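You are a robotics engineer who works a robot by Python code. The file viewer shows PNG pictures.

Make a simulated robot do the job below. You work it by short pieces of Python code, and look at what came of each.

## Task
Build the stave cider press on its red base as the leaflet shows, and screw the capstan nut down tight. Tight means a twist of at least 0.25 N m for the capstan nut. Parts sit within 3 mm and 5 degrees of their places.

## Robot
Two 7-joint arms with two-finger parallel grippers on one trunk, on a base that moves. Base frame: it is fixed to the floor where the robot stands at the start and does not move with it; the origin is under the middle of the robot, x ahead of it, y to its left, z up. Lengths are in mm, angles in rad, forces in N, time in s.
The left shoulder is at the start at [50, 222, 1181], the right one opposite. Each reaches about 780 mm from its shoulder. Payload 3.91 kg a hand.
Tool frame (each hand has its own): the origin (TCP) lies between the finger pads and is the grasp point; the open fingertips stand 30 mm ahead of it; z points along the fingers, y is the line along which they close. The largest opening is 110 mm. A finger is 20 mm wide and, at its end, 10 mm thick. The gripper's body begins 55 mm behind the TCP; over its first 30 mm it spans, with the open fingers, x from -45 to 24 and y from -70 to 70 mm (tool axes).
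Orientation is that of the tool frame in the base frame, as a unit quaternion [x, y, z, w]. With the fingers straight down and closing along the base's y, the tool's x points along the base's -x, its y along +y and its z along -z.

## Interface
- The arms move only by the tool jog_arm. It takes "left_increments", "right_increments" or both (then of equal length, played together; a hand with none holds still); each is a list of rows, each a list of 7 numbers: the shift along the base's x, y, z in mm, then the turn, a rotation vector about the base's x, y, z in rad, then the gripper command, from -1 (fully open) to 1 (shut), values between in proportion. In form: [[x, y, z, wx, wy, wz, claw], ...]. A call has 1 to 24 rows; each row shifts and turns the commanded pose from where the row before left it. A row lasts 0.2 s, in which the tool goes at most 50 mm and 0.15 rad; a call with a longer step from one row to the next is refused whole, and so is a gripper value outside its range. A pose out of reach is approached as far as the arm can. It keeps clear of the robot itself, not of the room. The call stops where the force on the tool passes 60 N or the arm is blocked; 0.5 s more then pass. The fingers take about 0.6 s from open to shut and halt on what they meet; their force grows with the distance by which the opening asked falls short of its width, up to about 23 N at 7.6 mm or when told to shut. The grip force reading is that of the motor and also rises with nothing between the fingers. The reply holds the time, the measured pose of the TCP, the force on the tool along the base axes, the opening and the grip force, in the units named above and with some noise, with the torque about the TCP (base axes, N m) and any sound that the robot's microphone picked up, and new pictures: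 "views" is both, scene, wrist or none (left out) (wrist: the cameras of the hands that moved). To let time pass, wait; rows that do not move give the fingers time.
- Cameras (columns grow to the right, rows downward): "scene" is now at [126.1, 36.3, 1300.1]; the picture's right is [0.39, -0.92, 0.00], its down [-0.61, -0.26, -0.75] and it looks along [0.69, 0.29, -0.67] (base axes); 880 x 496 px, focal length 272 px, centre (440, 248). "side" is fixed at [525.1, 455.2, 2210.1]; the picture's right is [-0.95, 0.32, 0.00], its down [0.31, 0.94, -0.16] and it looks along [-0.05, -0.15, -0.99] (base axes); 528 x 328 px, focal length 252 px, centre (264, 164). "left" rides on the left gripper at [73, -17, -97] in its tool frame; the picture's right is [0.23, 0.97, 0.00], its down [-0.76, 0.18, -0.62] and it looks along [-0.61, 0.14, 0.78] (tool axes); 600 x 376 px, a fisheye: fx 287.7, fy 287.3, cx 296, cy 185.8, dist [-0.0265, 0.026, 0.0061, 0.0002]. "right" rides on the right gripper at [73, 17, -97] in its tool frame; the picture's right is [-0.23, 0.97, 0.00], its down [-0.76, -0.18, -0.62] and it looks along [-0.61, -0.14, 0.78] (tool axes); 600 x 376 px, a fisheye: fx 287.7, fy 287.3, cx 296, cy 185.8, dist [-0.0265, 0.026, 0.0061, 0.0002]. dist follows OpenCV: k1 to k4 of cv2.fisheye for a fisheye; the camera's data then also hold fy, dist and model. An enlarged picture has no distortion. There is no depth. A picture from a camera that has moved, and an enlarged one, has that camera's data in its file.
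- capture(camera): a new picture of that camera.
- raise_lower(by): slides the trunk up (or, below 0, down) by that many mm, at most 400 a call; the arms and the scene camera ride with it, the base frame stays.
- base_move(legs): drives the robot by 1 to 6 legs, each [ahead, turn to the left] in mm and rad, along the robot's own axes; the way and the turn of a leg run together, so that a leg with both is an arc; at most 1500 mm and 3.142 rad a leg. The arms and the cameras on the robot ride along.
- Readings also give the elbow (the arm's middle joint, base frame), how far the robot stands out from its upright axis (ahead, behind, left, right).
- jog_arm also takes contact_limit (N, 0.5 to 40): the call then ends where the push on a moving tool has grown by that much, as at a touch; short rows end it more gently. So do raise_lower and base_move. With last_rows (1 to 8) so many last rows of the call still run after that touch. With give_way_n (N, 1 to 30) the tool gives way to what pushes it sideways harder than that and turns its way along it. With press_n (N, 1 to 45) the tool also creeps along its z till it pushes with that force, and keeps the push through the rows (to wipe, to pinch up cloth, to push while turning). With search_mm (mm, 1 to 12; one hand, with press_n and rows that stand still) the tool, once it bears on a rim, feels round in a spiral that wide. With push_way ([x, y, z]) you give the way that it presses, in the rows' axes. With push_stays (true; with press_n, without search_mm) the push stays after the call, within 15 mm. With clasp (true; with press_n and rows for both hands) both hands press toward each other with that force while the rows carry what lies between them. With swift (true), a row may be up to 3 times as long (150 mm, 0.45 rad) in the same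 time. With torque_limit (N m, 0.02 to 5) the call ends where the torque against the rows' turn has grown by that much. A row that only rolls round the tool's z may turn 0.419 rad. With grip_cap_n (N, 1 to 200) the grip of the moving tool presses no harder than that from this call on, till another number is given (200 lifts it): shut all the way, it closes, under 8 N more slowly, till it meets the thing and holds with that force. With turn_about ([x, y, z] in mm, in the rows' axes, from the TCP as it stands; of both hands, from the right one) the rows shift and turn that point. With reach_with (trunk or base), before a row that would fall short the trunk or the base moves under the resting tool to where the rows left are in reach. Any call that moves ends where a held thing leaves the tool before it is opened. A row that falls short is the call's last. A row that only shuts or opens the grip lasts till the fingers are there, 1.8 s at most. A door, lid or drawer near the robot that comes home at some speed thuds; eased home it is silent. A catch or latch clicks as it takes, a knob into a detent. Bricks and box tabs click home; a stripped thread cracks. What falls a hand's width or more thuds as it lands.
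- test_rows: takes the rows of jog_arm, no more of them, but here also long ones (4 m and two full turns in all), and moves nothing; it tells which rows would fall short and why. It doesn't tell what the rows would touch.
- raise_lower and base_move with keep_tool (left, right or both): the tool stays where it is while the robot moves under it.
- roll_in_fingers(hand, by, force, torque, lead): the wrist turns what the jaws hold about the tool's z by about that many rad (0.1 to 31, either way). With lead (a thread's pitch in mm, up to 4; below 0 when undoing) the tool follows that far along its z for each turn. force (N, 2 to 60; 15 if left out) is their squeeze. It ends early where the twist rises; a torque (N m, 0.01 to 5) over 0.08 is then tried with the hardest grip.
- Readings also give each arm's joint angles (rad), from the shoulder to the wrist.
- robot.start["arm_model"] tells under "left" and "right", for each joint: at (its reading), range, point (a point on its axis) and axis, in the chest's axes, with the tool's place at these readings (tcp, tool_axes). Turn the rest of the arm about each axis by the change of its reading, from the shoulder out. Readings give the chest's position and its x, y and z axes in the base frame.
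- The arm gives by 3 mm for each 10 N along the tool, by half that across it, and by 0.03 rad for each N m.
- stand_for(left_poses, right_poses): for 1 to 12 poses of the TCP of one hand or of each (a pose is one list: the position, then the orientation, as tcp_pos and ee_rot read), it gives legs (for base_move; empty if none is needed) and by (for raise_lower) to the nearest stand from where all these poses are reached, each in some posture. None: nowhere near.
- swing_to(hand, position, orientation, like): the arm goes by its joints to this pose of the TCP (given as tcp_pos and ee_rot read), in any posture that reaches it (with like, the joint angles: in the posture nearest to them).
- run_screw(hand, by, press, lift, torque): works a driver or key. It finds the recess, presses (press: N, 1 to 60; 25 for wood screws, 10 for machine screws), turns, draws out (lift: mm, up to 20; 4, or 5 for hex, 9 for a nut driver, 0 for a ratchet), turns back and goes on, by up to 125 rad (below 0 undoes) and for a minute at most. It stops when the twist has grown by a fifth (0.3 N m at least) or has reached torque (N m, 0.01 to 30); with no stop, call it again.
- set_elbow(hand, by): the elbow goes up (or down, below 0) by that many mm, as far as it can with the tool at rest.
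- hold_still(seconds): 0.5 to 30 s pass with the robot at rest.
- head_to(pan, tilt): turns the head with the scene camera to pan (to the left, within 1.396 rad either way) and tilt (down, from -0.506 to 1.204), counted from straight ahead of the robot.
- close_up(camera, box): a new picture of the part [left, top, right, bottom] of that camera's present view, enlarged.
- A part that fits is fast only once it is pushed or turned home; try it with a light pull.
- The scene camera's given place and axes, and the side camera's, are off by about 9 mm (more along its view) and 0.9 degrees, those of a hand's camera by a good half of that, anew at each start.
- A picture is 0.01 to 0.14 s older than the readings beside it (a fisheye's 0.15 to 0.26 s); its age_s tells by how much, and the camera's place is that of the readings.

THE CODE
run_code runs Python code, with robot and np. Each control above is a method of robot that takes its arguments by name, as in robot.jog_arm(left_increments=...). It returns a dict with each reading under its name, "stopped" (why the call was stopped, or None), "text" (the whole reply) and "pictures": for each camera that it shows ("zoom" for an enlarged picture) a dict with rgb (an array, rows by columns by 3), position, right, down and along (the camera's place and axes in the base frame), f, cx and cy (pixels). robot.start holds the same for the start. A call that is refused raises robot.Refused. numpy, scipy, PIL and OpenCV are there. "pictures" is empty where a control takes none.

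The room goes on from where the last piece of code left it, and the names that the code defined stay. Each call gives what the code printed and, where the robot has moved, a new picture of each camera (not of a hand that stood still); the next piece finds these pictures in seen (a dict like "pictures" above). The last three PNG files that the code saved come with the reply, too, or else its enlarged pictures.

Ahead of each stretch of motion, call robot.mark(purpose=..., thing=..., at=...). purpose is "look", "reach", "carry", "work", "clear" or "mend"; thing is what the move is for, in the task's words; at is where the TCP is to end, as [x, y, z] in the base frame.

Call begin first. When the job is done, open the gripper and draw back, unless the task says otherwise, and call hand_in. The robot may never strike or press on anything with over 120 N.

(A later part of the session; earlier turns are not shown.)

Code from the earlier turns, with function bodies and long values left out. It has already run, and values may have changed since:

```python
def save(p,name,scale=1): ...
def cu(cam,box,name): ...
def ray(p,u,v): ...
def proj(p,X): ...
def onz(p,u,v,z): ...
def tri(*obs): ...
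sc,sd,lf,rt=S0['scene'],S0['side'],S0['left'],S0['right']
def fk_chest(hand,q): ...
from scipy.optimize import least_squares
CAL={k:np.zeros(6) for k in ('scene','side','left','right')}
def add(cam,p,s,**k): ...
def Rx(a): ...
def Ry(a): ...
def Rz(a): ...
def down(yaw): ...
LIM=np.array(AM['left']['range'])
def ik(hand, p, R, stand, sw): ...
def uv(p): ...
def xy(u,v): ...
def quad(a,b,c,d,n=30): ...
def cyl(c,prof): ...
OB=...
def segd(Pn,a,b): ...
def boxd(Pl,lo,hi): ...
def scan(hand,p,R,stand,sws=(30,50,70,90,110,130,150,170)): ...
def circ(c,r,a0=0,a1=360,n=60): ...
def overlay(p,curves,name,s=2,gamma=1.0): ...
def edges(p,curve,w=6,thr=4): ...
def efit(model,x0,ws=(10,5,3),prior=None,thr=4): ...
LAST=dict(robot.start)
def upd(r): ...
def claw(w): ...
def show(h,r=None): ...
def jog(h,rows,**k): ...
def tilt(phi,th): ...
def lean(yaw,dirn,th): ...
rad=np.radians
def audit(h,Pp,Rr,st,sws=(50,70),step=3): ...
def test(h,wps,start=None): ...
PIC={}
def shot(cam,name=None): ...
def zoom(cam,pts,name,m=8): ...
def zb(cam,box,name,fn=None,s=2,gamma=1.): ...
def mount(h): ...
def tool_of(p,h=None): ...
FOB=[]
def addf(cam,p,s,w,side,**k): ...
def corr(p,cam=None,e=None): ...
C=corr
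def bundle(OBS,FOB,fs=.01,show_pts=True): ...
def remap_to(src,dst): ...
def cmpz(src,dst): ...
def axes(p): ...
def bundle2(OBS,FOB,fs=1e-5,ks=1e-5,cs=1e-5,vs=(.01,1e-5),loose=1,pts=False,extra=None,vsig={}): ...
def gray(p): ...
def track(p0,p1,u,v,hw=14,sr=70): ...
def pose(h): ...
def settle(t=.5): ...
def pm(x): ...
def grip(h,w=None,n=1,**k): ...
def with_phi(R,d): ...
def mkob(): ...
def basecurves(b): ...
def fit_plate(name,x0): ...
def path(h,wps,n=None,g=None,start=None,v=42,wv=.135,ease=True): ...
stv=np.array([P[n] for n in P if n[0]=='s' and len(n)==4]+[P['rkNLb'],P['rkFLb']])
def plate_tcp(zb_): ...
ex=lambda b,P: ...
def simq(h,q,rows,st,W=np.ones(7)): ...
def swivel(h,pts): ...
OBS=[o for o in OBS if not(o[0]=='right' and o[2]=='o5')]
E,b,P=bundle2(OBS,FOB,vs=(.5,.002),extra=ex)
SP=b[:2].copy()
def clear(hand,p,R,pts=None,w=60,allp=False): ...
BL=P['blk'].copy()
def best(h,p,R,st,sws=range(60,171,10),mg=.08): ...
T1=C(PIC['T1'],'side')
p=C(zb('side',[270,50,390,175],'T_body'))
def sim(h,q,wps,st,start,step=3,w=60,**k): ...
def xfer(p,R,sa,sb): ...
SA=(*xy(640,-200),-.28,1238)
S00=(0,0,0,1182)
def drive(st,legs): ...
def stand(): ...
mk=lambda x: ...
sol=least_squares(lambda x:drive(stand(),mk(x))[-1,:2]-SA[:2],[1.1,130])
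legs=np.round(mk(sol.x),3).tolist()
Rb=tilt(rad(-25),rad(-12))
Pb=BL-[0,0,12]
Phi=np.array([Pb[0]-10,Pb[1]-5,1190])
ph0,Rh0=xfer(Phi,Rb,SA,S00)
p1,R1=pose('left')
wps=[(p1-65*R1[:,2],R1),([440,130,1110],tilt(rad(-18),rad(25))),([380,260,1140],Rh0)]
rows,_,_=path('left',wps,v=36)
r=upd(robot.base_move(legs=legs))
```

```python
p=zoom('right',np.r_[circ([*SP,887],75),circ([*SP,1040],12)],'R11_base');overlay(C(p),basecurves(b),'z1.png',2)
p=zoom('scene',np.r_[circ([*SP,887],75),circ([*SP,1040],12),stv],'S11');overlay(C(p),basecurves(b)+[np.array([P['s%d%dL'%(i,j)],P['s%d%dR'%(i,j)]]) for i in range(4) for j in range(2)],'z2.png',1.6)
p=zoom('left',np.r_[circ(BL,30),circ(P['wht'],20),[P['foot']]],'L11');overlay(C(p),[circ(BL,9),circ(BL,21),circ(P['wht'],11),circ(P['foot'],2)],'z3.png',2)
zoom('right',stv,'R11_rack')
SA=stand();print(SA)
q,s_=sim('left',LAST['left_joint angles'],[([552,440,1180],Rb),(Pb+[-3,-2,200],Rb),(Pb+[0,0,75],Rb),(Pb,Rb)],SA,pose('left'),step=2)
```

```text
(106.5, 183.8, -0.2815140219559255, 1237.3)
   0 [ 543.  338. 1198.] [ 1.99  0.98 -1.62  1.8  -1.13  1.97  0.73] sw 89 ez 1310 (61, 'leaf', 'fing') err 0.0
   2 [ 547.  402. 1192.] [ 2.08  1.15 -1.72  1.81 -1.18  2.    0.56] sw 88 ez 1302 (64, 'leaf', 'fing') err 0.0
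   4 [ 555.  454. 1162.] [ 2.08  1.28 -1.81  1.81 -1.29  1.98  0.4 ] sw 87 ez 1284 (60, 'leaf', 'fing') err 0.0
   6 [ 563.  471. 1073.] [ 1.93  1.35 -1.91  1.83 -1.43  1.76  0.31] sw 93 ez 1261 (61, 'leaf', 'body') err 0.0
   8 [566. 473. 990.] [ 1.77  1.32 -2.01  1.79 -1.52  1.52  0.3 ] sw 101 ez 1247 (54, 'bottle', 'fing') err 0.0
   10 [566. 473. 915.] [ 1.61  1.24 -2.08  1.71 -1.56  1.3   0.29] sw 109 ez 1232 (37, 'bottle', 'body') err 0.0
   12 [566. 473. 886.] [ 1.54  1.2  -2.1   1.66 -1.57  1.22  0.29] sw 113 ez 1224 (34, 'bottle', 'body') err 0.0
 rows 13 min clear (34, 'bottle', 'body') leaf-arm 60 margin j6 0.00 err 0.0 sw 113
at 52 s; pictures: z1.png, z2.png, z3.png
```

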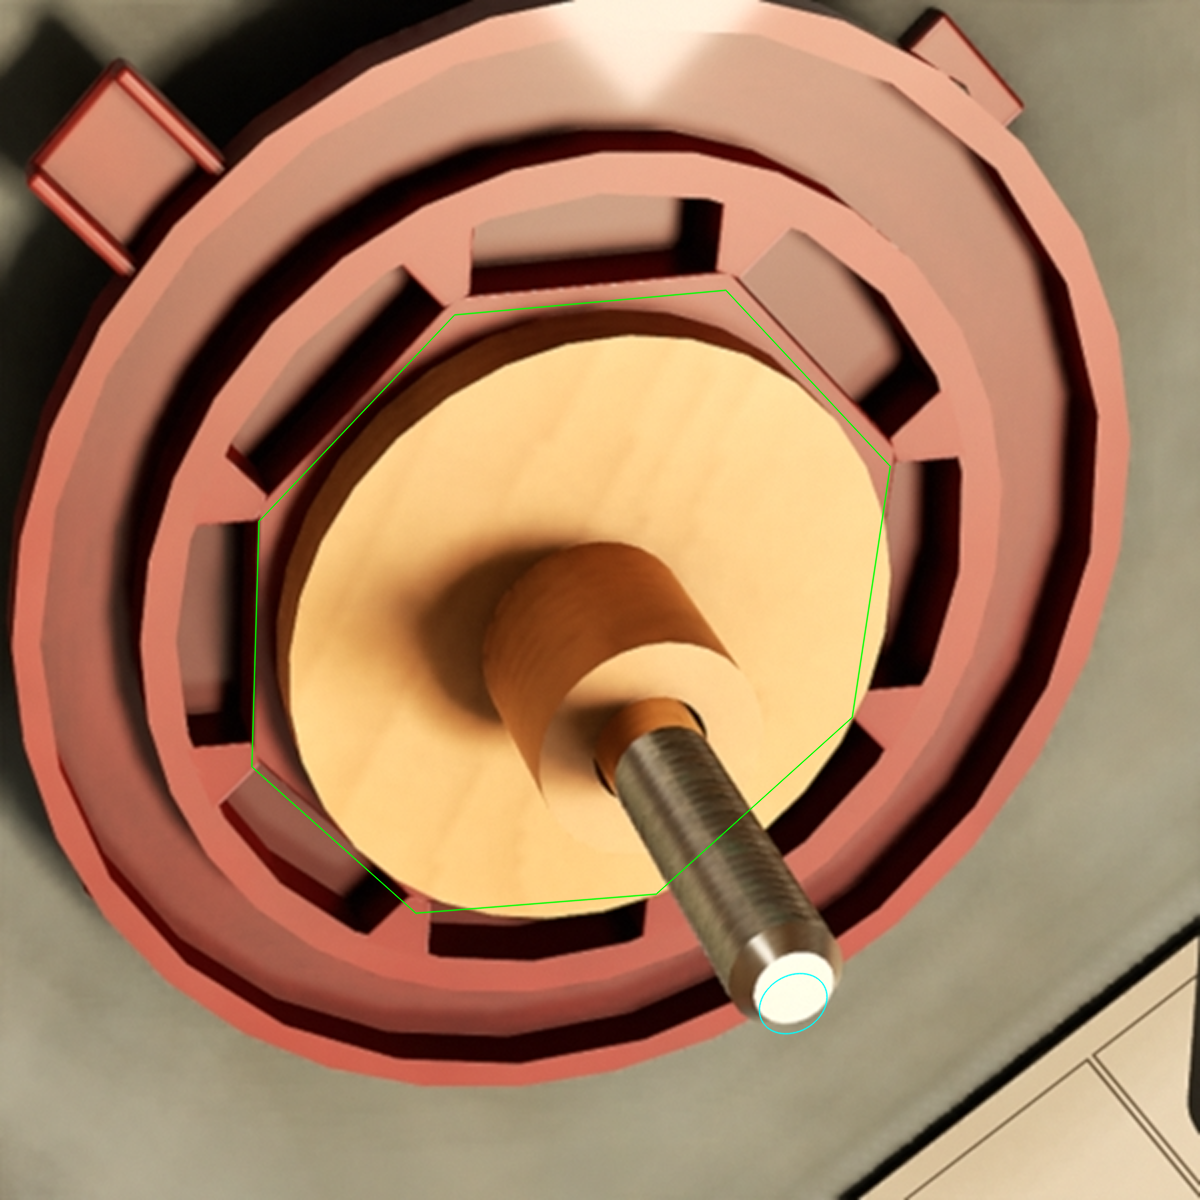

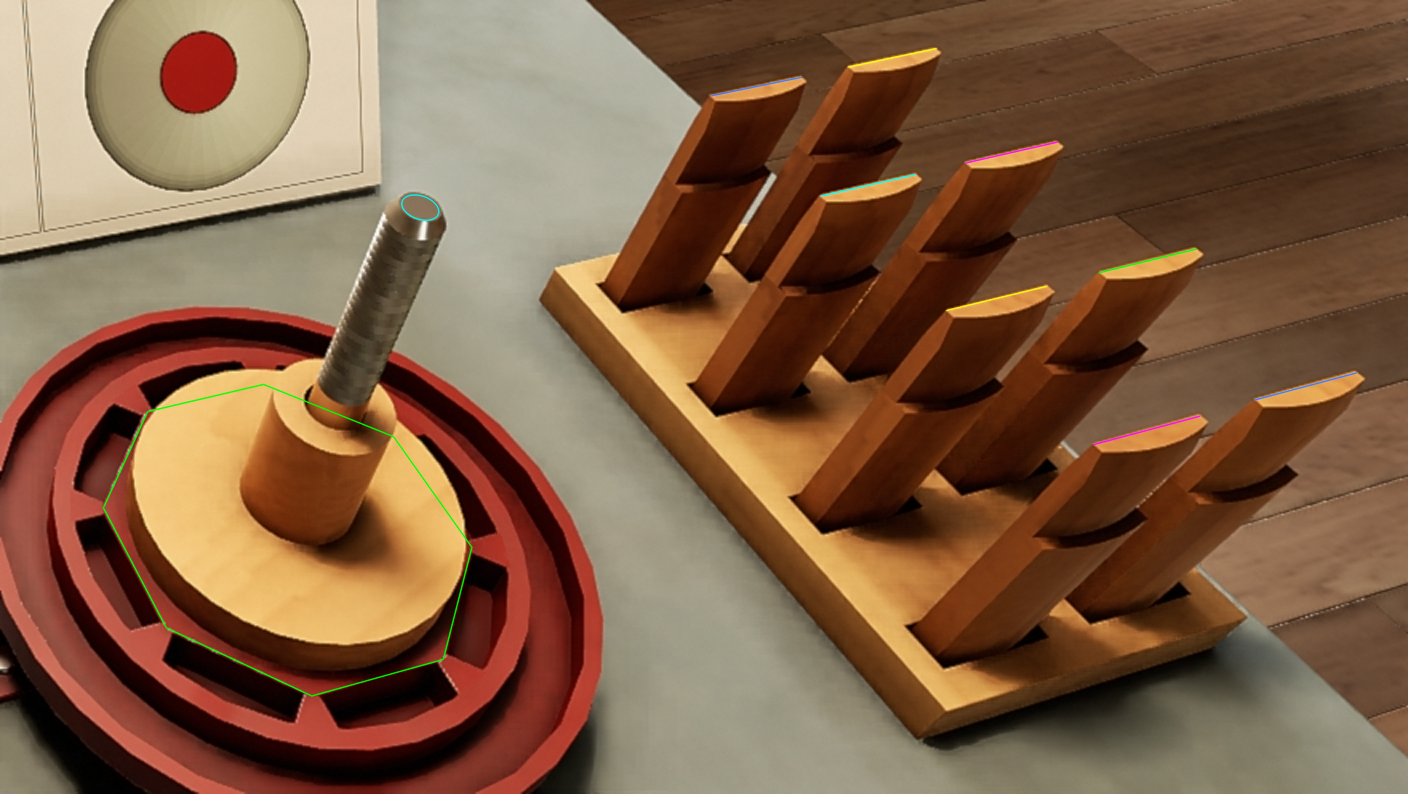

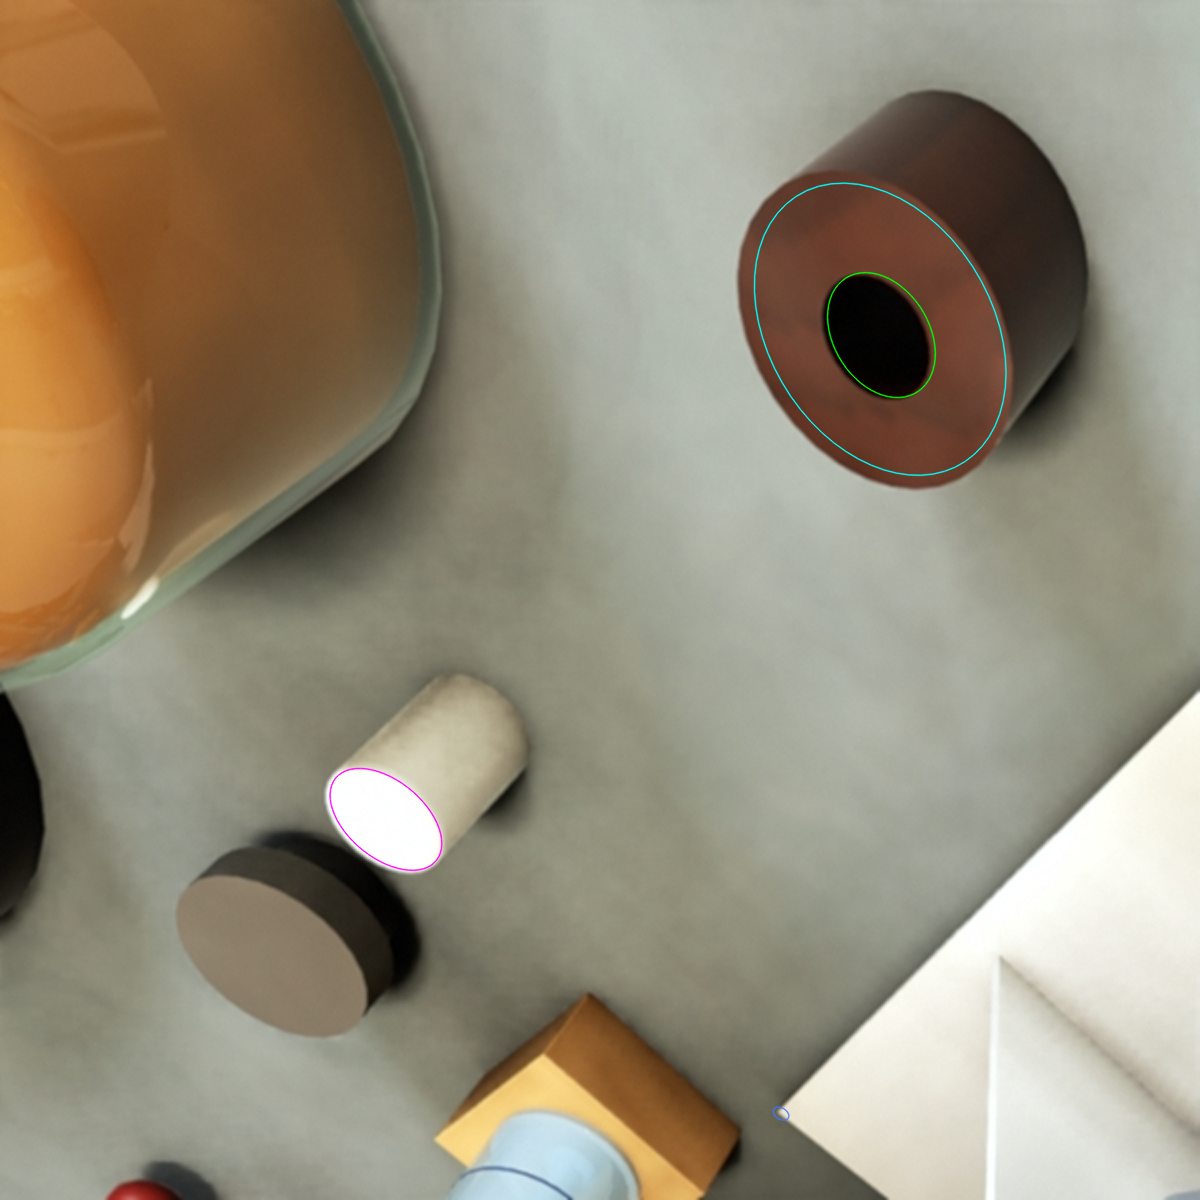

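```python
add('right',PIC['R11_base'],2,top=(794,988),o7=(263,510),o0=(457,301),o1=(729,274),o2=(894,451),o6=(253,757))
add('scene',PIC['S11'],1.6,top=(419,206),o0=(310,695),o1=(168,627),o7=(443,656),o2=(105,506),s30L=(711,97),s30R=(802,77),s31L=(848,68),s31R=(937,48),s00L=(1093,447),s00R=(1202,417),s01L=(1255,400),s01R=(1358,372),rkFL=(555,268),rkFLb=(540,299),rkNL=(946,712),rkNLb=(921,738),rkNR=(1246,618))
add('left',PIC['L11'],2,blk=(877,336),wht=(385,821),foot=(780,1108))
E,b,P=bundle2(OBS,FOB,vs=(.5,.002),extra=ex)
print(P['blk'],BL)
assert np.linalg.norm(P['blk']-BL)<3
rows,_,_=path('left',[([552,440,1180],Rb),(Pb+[-3,-2,200],Rb),(Pb+[0,0,80],Rb)],g=claw(68),v=34)
o=simq('left',LAST['left_joint angles'],rows,SA);print(o[-1][0])
jog('left',rows);settle()
p=zoom('left',np.r_[circ(BL,40),circ(BL-[0,0,57],30)],'L12');overlay(C(p),[circ(P['blk'],9),circ(P['blk'],23)],'z3.png',1.5,.7)
```

```text
cost 108.8 table z 840.9 ptop [218.7 699.6 904.5]
   scene [3.3 6.3 8.1] [-5.8 15.7 14.8  0.  -0.   0.  -0. ] +- [0.8 1.1 1. ]
   side [  4.2  -4.8 -13.5] [-3.8 -1.5 -0.5 -0.   0.   0.   0. ] +- [3.1 2.8 1.4]
   left [-6.2  1.7 -2.2] [  1.4  -0.1 -12.2   0.    0.   -0.    0. ] +- [0.3 0.4 1. ]
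   right [-5.3 -0.1 13.9] [ 0.7 -9.5 -0.4  0.   0.   0.   0. ] +- [0.6 0.6 1.2]
  V {0: ([0.0, -0.3, 0.2], [0.1, -1.3, 1.2]), 1: ([-0.0, 0.1, -0.2], [0.8, 0.1, 1.2]), 2: ([0.3, -0.3, 0.1], [0.7, 2.1, -0.5]), 3: ([0.2, 0.0, 0.2], [0.5, 0.7, -0.8]), 4: ([0.3, -0.2, -0.5], [0.1, 0.2, 0.0]), 5: ([-0.3, 0.5, 0.1], [-0.7, -0.5, 0.0]), 6: ([0.1, 0.1, 0.0], [-1.2, 0.4, 0.2]), 7: ([-0.0, -0.1, 0.0], [1.1, -0.0, -0.4]), 8: ([0.1, 0.2, 0.0], [-1.3, -0.6, 0.5]), 9: ([0.0, 0.1, 0.0], [-0.3, 0.6, 0.6]), 10: ([0.0, -0.1, -0.0], [-0.2, -0.1, -0.0])}
   base [ 554.129   21.668  887.035    3.503   59.292 1038.25 ] +- [0.364 0.337 1.028] finger [ 9.715  0.863 29.889  4.323  0.157]
   worst [('side', 's00L', 2.8), ('right', 'o6', 2.4), ('right', 'o7', 2.2), ('left', 'o6', 2.2), ('side', 's10L', 2.1), ('right', 'o0', 2.0)]
[566.19  472.677 897.708] [566.571 472.527 896.955]
[ 1.726  1.299 -2.041  1.773 -1.532  1.449  0.297]
left t 55.1 stop None p [566.136 471.659 965.518] z [-0.19   0.087 -0.978] yaw 2.7021 F [0.9, -0.2, 0.6] T [-0.05, -0.02, 0.02] w 67.8 gf 0.0
    q [1.655, 1.309, -1.955, 1.773, -1.546, 1.471, 0.293] elbow [384.8, 627.6, 1237.6] chest [106.6, 183.8, 1237.5]
     {"left joints allow a turn about the tool's z of": [3.316, -2.618]}
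  mean F [-0.09, 0.11, -0.16] [0.12, 0.18, 0.16]
at 56 s; pictures: scene, left, side, z3.png
```

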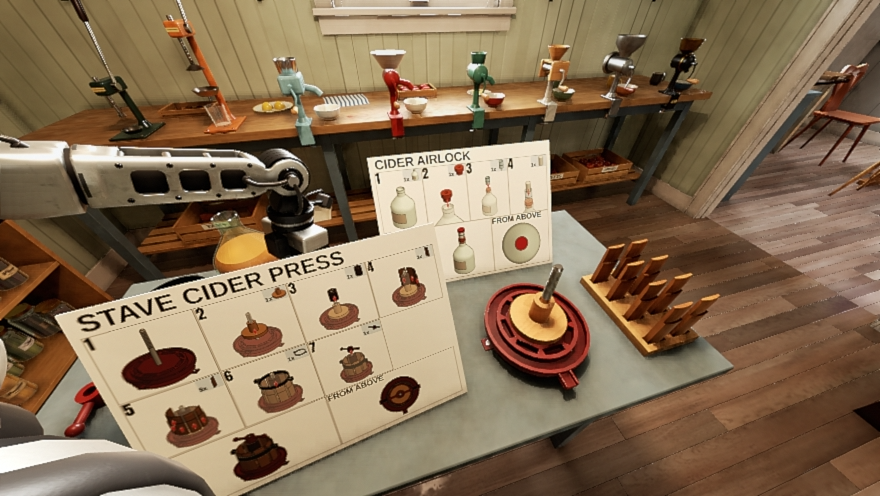

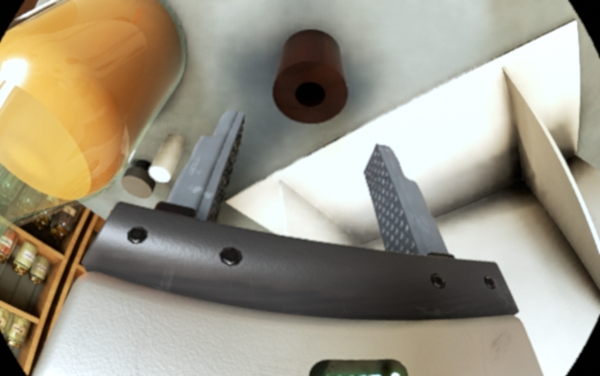

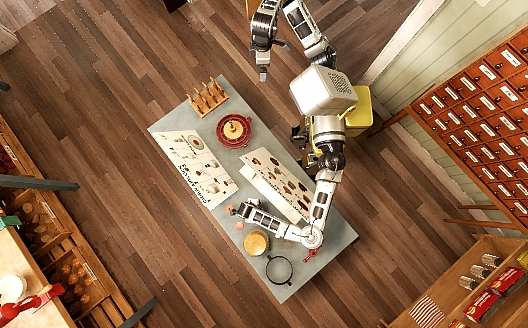

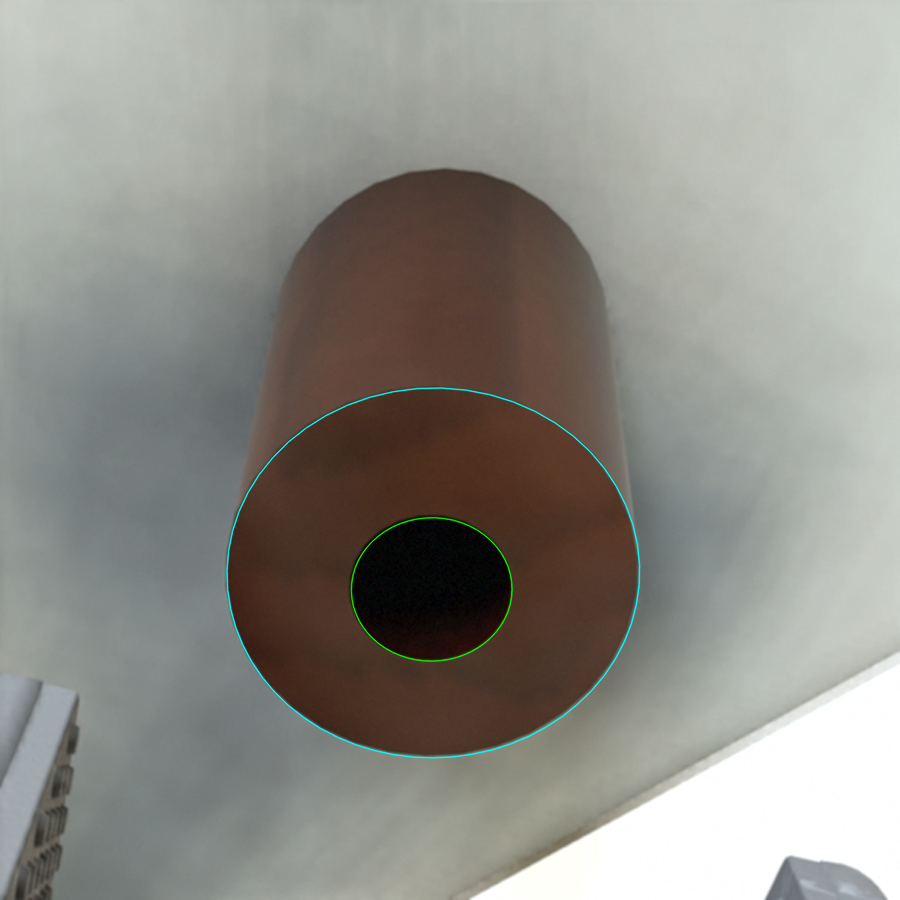

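```python
CAL.update(E);SP=b[:2].copy();BL=P['blk'].copy()
Pb=BL-[0,0,18]-5*Rb[:,2]
q,s_=sim('left',LAST['left_joint angles'],[(Pb,Rb)],SA,pose('left'),step=0,w=68)
rows,_,_=path('left',[(Pb,Rb)],n=6)
r=jog('left',rows);assert not r['stopped']
grip('left')
robot.mark(purpose='carry',thing='spacer block',at=[SP[0],SP[1],994])
p0,R0=pose('left')
jog('left',[[0,0,d,0,0,0,1] for d in (1,3,6,10,12,10,5)]);settle()
def fit_block(name,x0,fn='z1.png'):
    p1,R1=pose('left');hp=p1+R1@x0[:3]
    p=C(zoom('left',np.r_[circ(hp-[0,0,57],26),circ(hp,26)],name))
    def m(x):
        c=p1+R1@x[:3];Rt=R1@Ry(x[3])@Rx(x[4])@np.diag([1,-1,-1])
        return [(p,c+circ([0,0,0],9.0)@Rt.T),(p,c+circ([0,0,0],23,130,230,20)@Rt.T),(p,c+circ([0,0,0],23,-50,50,20)@Rt.T),(p,c+circ([0,0,-57],23,-45,65)@Rt.T)]
    x=efit(m,x0,ws=(14,6,3),thr=1.5);overlay(p,[c for _,c in m(x)],fn,1.5,.7)
    print('axis',R1@Ry(x[3])@Rx(x[4])@[0,0,-1],'top',p1+R1@x[:3]);return x
x0=np.r_[R0.T@(BL-p0),rad(12),0];print(x0)
xh=fit_block('L13',x0)
```

```text
rows 5 min clear (33, 'bottle', 'body') leaf-arm 57 margin j3 0.54 err 0.0 sw 111
left t 57.2 stop None p [568.061 473.049 885.056] z [-0.187  0.089 -0.978] yaw 2.7093 F [0.0, 0.5, 0.0] T [0.02, -0.03, 0.0] w 67.8 gf 0.1
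    q [1.518, 1.204, -2.07, 1.648, -1.574, 1.225, 0.29] elbow [406.7, 609.7, 1226.3] chest [106.6, 183.8, 1237.2]
     {"left joints allow a turn about the tool's z of": [3.142, -2.618]}
left t 58.3 stop None p [567.9   473.125 885.006] z [-0.186  0.089 -0.979] yaw 2.7092 F [-0.4, 0.4, 0.0] T [0.0, 0.02, 0.0] w 44.8 gf 22.9
    q [1.517, 1.204, -2.07, 1.649, -1.574, 1.223, 0.29] elbow [406.7, 609.7, 1226.3] chest [106.6, 183.8, 1237.1]
     {'left_mean force': [0.05, -0.03, 0.27], 'right_mean force': [-0.1, 0.12, -0.12], "left joints allow a turn about the tool's z of": [3.142, -2.618]}
left t 60.1 stop None p [568.642 472.458 932.31 ] z [-0.186  0.087 -0.979] yaw 2.7095 F [0.2, -0.4, -1.4] T [-0.02, -0.02, 0.02] w 44.8 gf 23.2
    q [1.609, 1.269, -2.018, 1.728, -1.562, 1.363, 0.297] elbow [393.8, 622.5, 1233.6] chest [106.6, 183.8, 1237.1]
     {"left joints allow a turn about the tool's z of": [3.316, -2.618]}
  mean F [-0.04, 0.21, -0.32] [0.19, 0.1, -0.13]
[ -3.958   1.092 -12.149   0.209   0.   ]
  fit n 160 med 0.48 x [ -3.667  -0.144 -13.884   0.212   0.001]
axis [-0.006  0.     1.   ] top [568.029 472.906 946.45 ]
at 61 s; pictures: scene, left, side, z1.png
```

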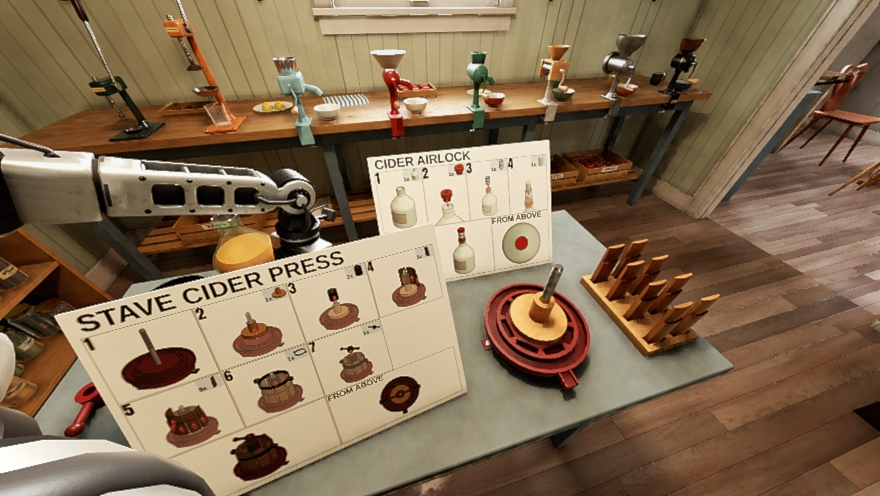

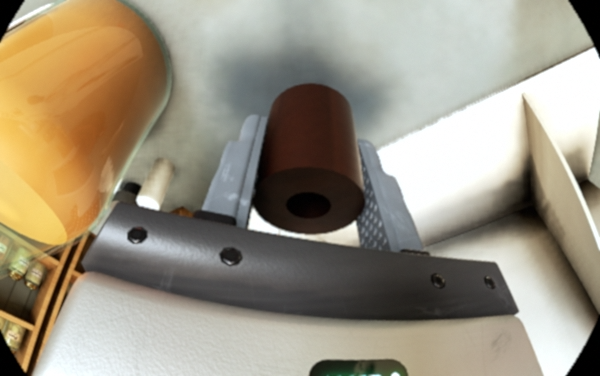

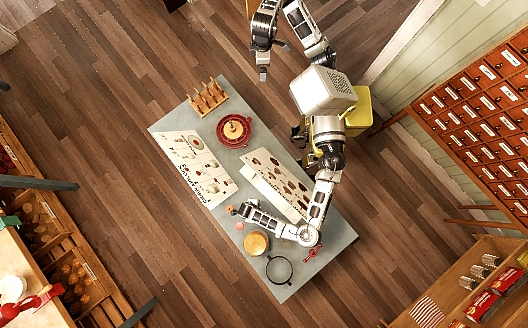

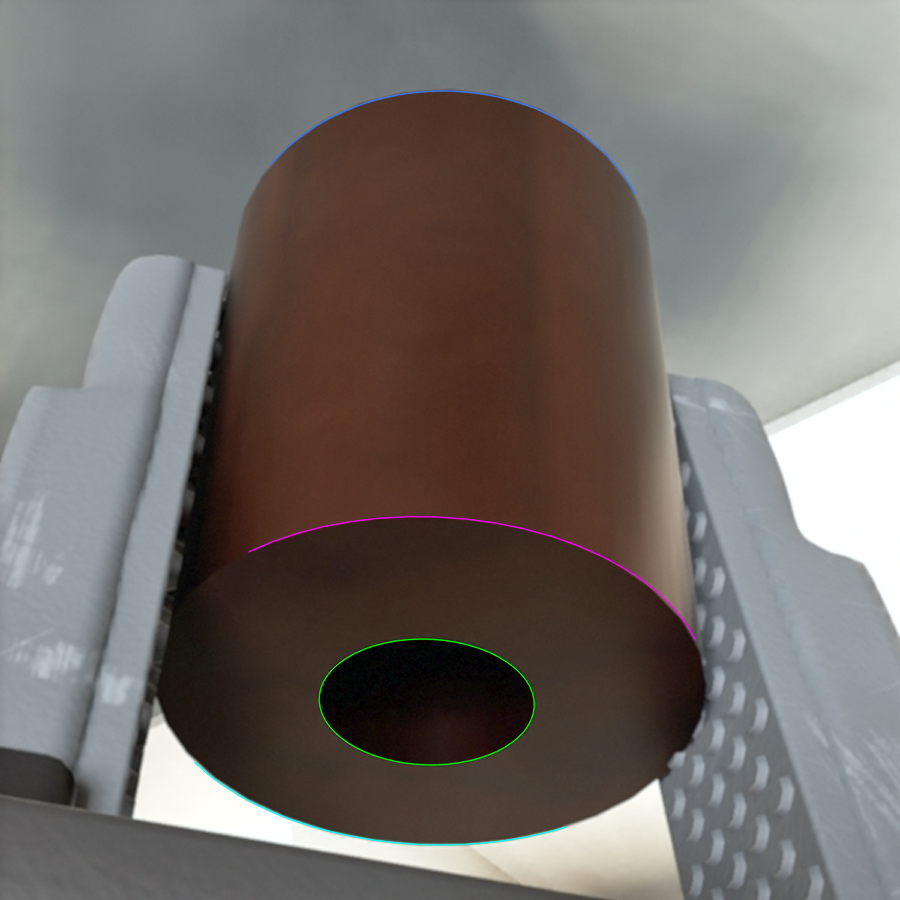

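```python
Rs=tilt(rad(-62),rad(-12.15))
def block_tcp(zb_): return np.array([*SP,zb_+58])-Rs@xh[:3]
tg=block_tcp(b[5]+9)
wps=[([563,468,1090],Rb),([555,420,1180],tilt(rad(-30),rad(-12))),([550,230,1195],tilt(rad(-48),rad(-12))),([553,70,1160],Rs),(tg,Rs)]
q,s_=sim('left',LAST['left_joint angles'],wps+[(block_tcp(950),Rs)],SA,pose('left'),step=3,w=46,v=30)
test('left',wps+[(block_tcp(950),Rs)])
rows,Pp,Rr=path('left',wps,v=34);o=simq('left',LAST['left_joint angles'],rows,SA)
cb=min(np.linalg.norm(OB['leaf'][:,None]-circ(p+R@xh[:3]-[0,0,58],23,n=12)[None],axis=2).min() for p,R in zip(Pp,Rr));cl=min(clear('left',x[1],x[2],x[3],46) for x in o);print(len(rows),cb,cl)
if cb>30 and cl[0]>30:
    jog('left',rows);settle()
    xh=fit_block('L14',xh,'z3.png')
    p1,R1=pose('left');hp=p1+R1@xh[:3];ax=R1@Ry(xh[3])@Rx(xh[4])@[0,0,-1];print('bottom',hp-58*ax,ax,SP)
    cv=[circ(hp-58*ax,23),circ([*SP,b[5]],5.4),circ([*SP,950],18)]
    p=zoom('scene',np.r_[circ(hp,35),circ([*SP,950],20)],'S14');overlay(C(p),cv,'z1.png',1.3)
    p=zoom('left',np.r_[circ(hp-58*ax,25),circ([*SP,890],70)],'L14b');overlay(C(p),cv+basecurves(b)[:1],'z2.png',1.5)
```

```text
0 [567. 474. 938.] [ 1.62  1.28 -2.01  1.73 -1.56  1.38  0.3 ] sw 106 ez 1234 (47, 'bottle', 'body') err 0.0
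   3 [ 566.  473. 1008.] [ 1.76  1.34 -1.94  1.81 -1.51  1.58  0.31] sw 99 ez 1247 (63, 'leaf', 'body') err 0.0
   6 [ 562.  469. 1094.] [ 1.92  1.34 -1.84  1.83 -1.41  1.82  0.33] sw 91 ez 1262 (71, 'leaf', 'body') err 0.0
   9 [ 554.  427. 1177.] [ 2.05  1.21 -1.74  1.81 -1.25  2.    0.41] sw 87 ez 1292 (63, 'leaf', 'fing') err 0.0
   12 [ 551.  353. 1189.] [ 2.04  1.   -1.71  1.8  -1.17  1.95  0.47] sw 92 ez 1315 (55, 'leaf', 'fing') err 0.0
   15 [ 549.  255. 1194.] [ 2.01  0.7  -1.68  1.69 -1.12  1.88  0.5 ] sw 98 ez 1336 (58, 'leaf', 'fing') err 0.0
   18 [ 550.  163. 1188.] [ 1.96  0.41 -1.67  1.49 -1.13  1.85  0.44] sw 101 ez 1342 (60, 'leaf', 'fing') err 0.0
   21 [ 552.   78. 1163.] [ 1.89  0.12 -1.68  1.21 -1.19  1.82  0.31] sw 104 ez 1329 (112, 'leaf', 'fing') err 0.0
   24 [ 553.   23. 1096.] [ 1.76 -0.08 -1.74  0.99 -1.26  1.73  0.25] sw 105 ez 1290 (134, 'leaf', 'upper') err 0.0
   27 [ 553.   22. 1015.] [ 1.63 -0.09 -1.82  0.99 -1.33  1.6   0.25] sw 104 ez 1249 (94, 'leaf', 'upper') err 0.0
   29 [553.  22. 993.] [ 1.59 -0.09 -1.84  0.98 -1.35  1.56  0.25] sw 104 ez 1237 (83, 'leaf', 'upper') err 0.0
 rows 30 min clear (47, 'bottle', 'body') leaf-arm 70 margin j6 0.01 err 0.0 sw 104
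test: every row is in reach
24 44.93266637275635 (47, 'bottle', 'body')
left t 65.8 stop None p [ 554.098   21.752 1090.61 ] z [-0.098  0.19  -0.977] yaw 2.0613 F [-0.1, -0.1, -0.6] T [0.03, -0.03, -0.01] w 44.8 gf 23.5
    q [1.806, -0.091, -1.84, 0.991, -1.169, 1.676, 0.232] elbow [480.7, 256.5, 1299.3] chest [107.3, 182.7, 1236.7]
     {"left joints allow a turn about the tool's z of": [3.142, -2.967]}
  mean F [-0.11, 0.28, -0.31] [0.17, -0.31, 0.02]
  fit n 154 med 0.45 x [ -3.617  -0.162 -13.897   0.211   0.003]
axis [-0.003 -0.006  1.   ] top [ 553.678   22.22  1105.046]
bottom [ 553.843   22.594 1047.047] [-0.003 -0.006  1.   ] [554.129  21.668]
at 66 s; pictures: scene, left, side, z3.png, z1.png, z2.png
```

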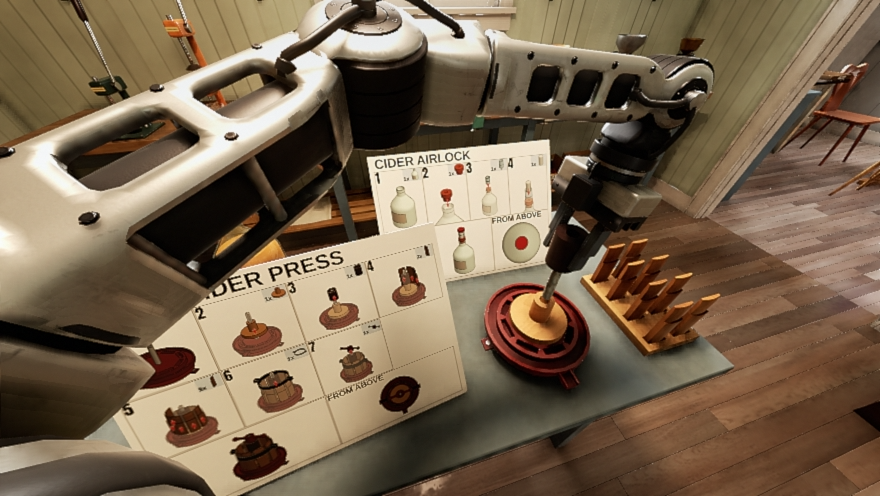

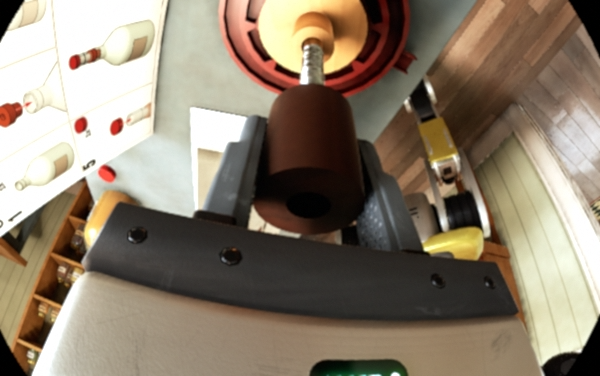

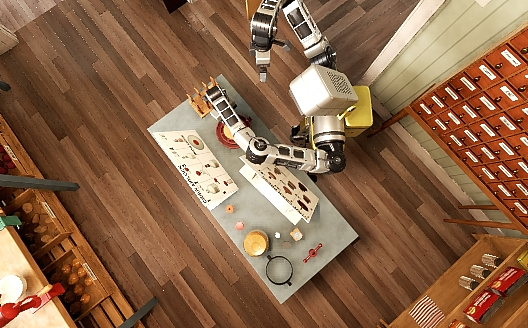

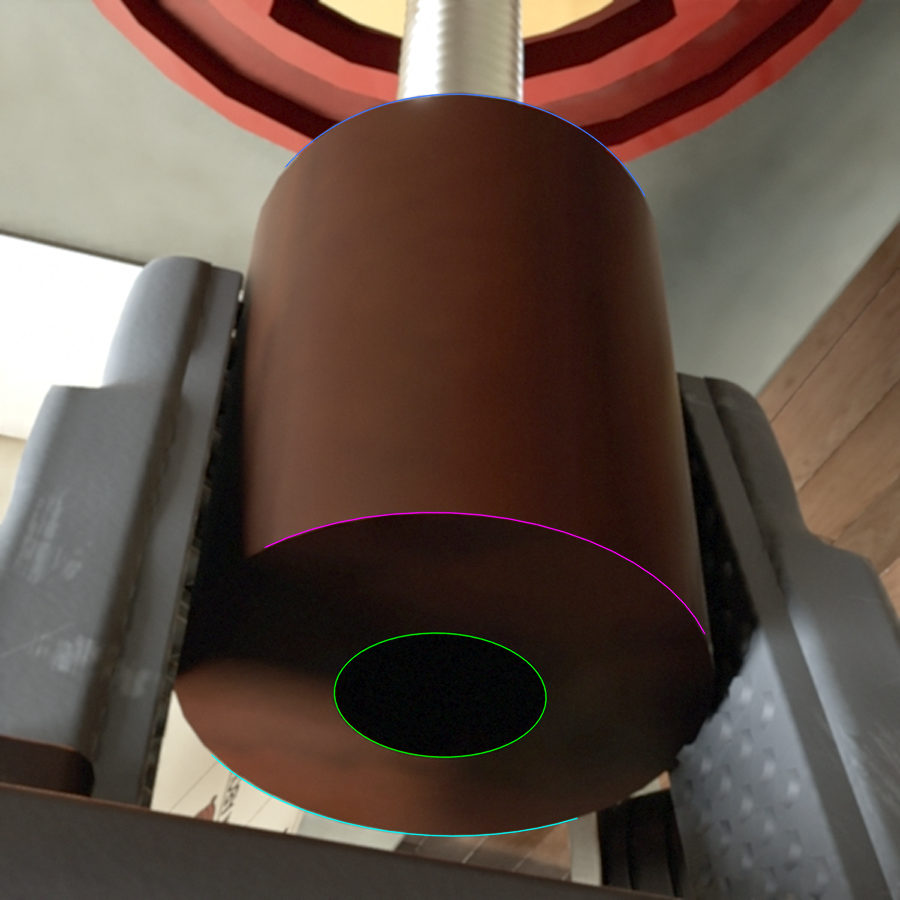

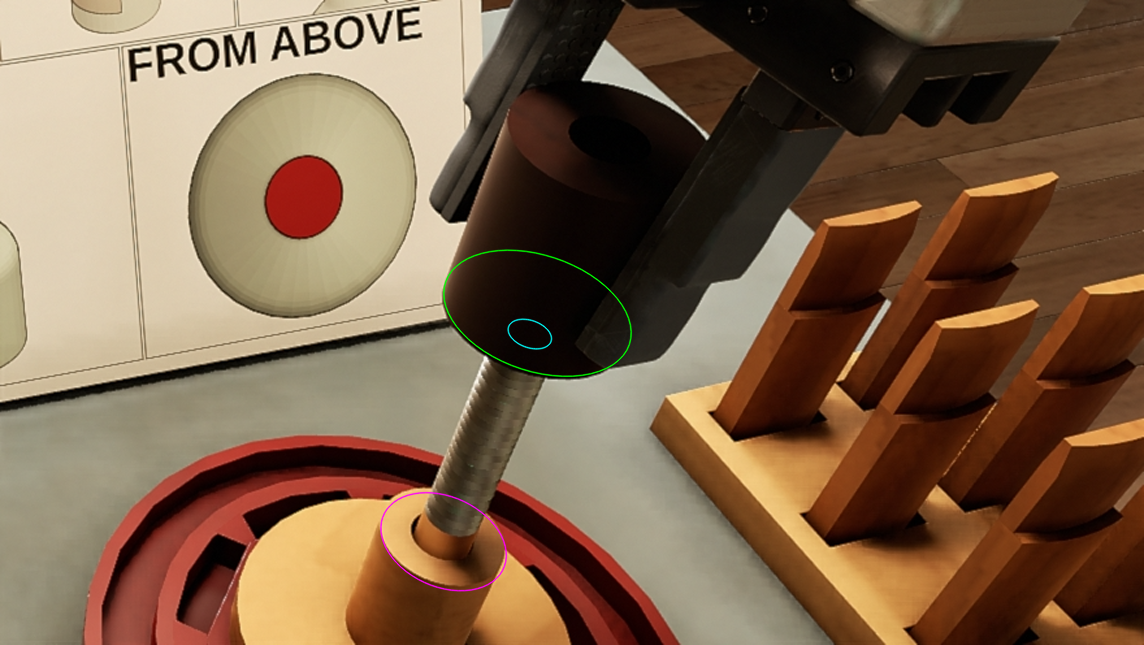

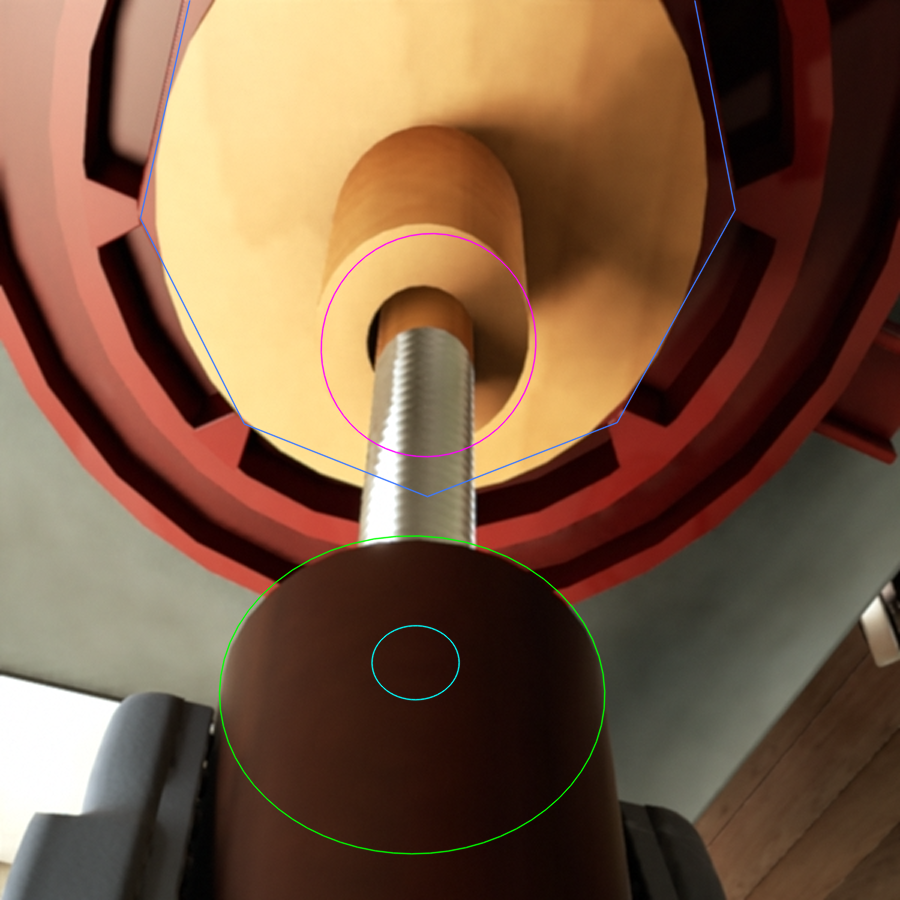

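```python
rows=[[.6,-1.0,-4,0,0,0,1]]+[[0,0,-d,0,0,0,1] for d in (4,4,4,15,15,15,15,10,4,3,2,2,1.5,1.5,1.5)]
jog('left',rows,contact_limit=3.5);settle()
p1,R1=pose('left');hp=p1+R1@xh[:3];print(hp,hp[2]-58)
p=zoom('scene',np.r_[circ([*SP,1050],35),circ([*SP,900],40)],'S15');overlay(C(p),[circ([*SP,950],23)],'z1.png',1.3,.7)
```

```text
left t 68.8 stop stopped in row 6 (left hand): the force on the tool changed by as much as was asked; the commanded pose now lies on the row's line, as far along as the tool got p [ 553.171   19.493 1055.974] z [-0.095  0.189 -0.977] yaw 2.0591 F [3.3, -0.4, -1.2] T [-0.02, -0.09, -0.02] w 44.8 gf 22.6
    q [1.745, -0.094, -1.869, 0.998, -1.204, 1.616, 0.239] elbow [481.6, 253.7, 1280.1] chest [107.7, 182.6, 1236.6]
     {"left joints allow a turn about the tool's z of": [3.142, -2.967], 'stopped in row 6 (left hand)': "the force on the tool changed by as much as was asked; the commanded pose now lies on the row's line, as far along as the tool got"}
  mean F [2.98, -0.45, -0.79] [-0.28, -0.21, 0.07]
[ 552.985   20.048 1070.402] 1012.4019288274633
at 69 s; pictures: scene, left, side, z1.png
```

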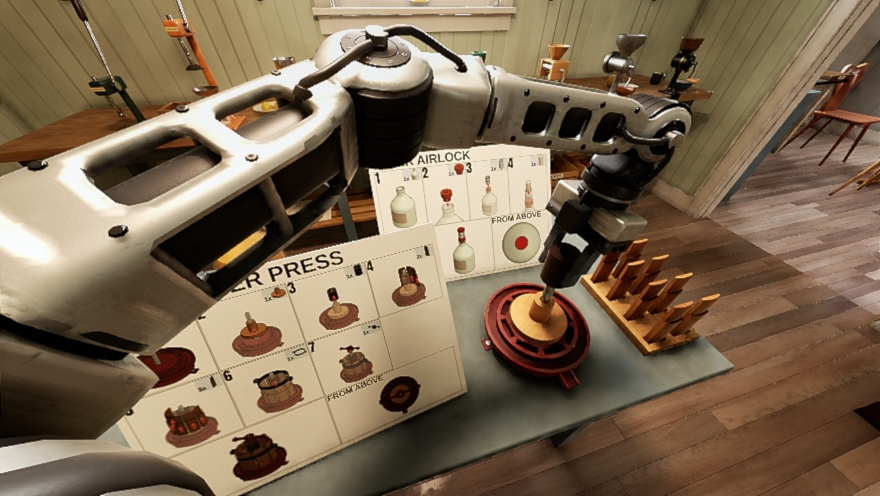

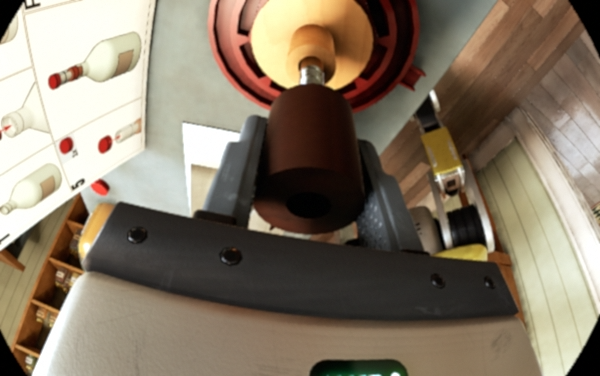

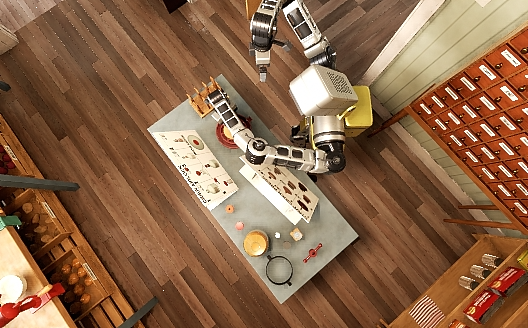

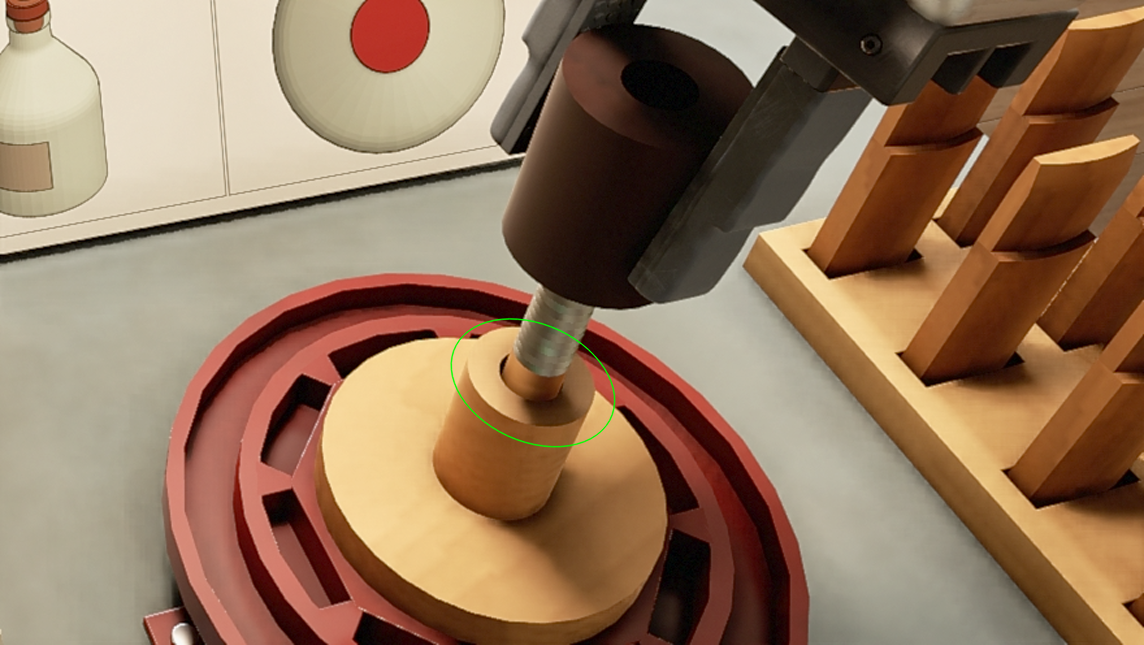

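```python
rows=[[1.3,.3,-5,0,0,0,1]]+[[0,0,-d,0,0,0,1] for d in (15,15,12,6,3,2,2,1.5,1.5,1.5,1.5,1)]
jog('left',rows,contact_limit=6);settle()
p1,R1=pose('left');hp=p1+R1@xh[:3];print(hp,hp[2]-58)
p=zoom('scene',np.r_[circ([*SP,1050],35),circ([*SP,900],40)],'S15');overlay(C(p),[circ([*SP,950],23)],'z1.png',1.3,.7)
```

```text
left t 73.5 stop stopped in row 13 (left hand): the force on the tool changed by as much as was asked; the commanded pose now lies on the row's line, as far along as the tool got p [554.597  19.611 994.865] z [-0.098  0.191 -0.977] yaw 2.0619 F [0.1, 0.1, 1.0] T [-0.01, -0.02, 0.02] w 44.8 gf 23.1
    q [1.634, -0.113, -1.922, 0.965, -1.264, 1.525, 0.229] elbow [480.7, 249.4, 1246.8] chest [107.2, 182.7, 1236.6]
     {"left joints allow a turn about the tool's z of": [3.142, -2.793], 'stopped in row 13 (left hand)': "the force on the tool changed by as much as was asked; the commanded pose now lies on the row's line, as far along as the tool got"}
  mean F [-0.06, 0.23, 0.4] [-0.02, 0.43, 0.11]
[ 554.421   20.147 1009.229] 951.2289858645807
at 74 s; pictures: scene, left, side, z1.png
```

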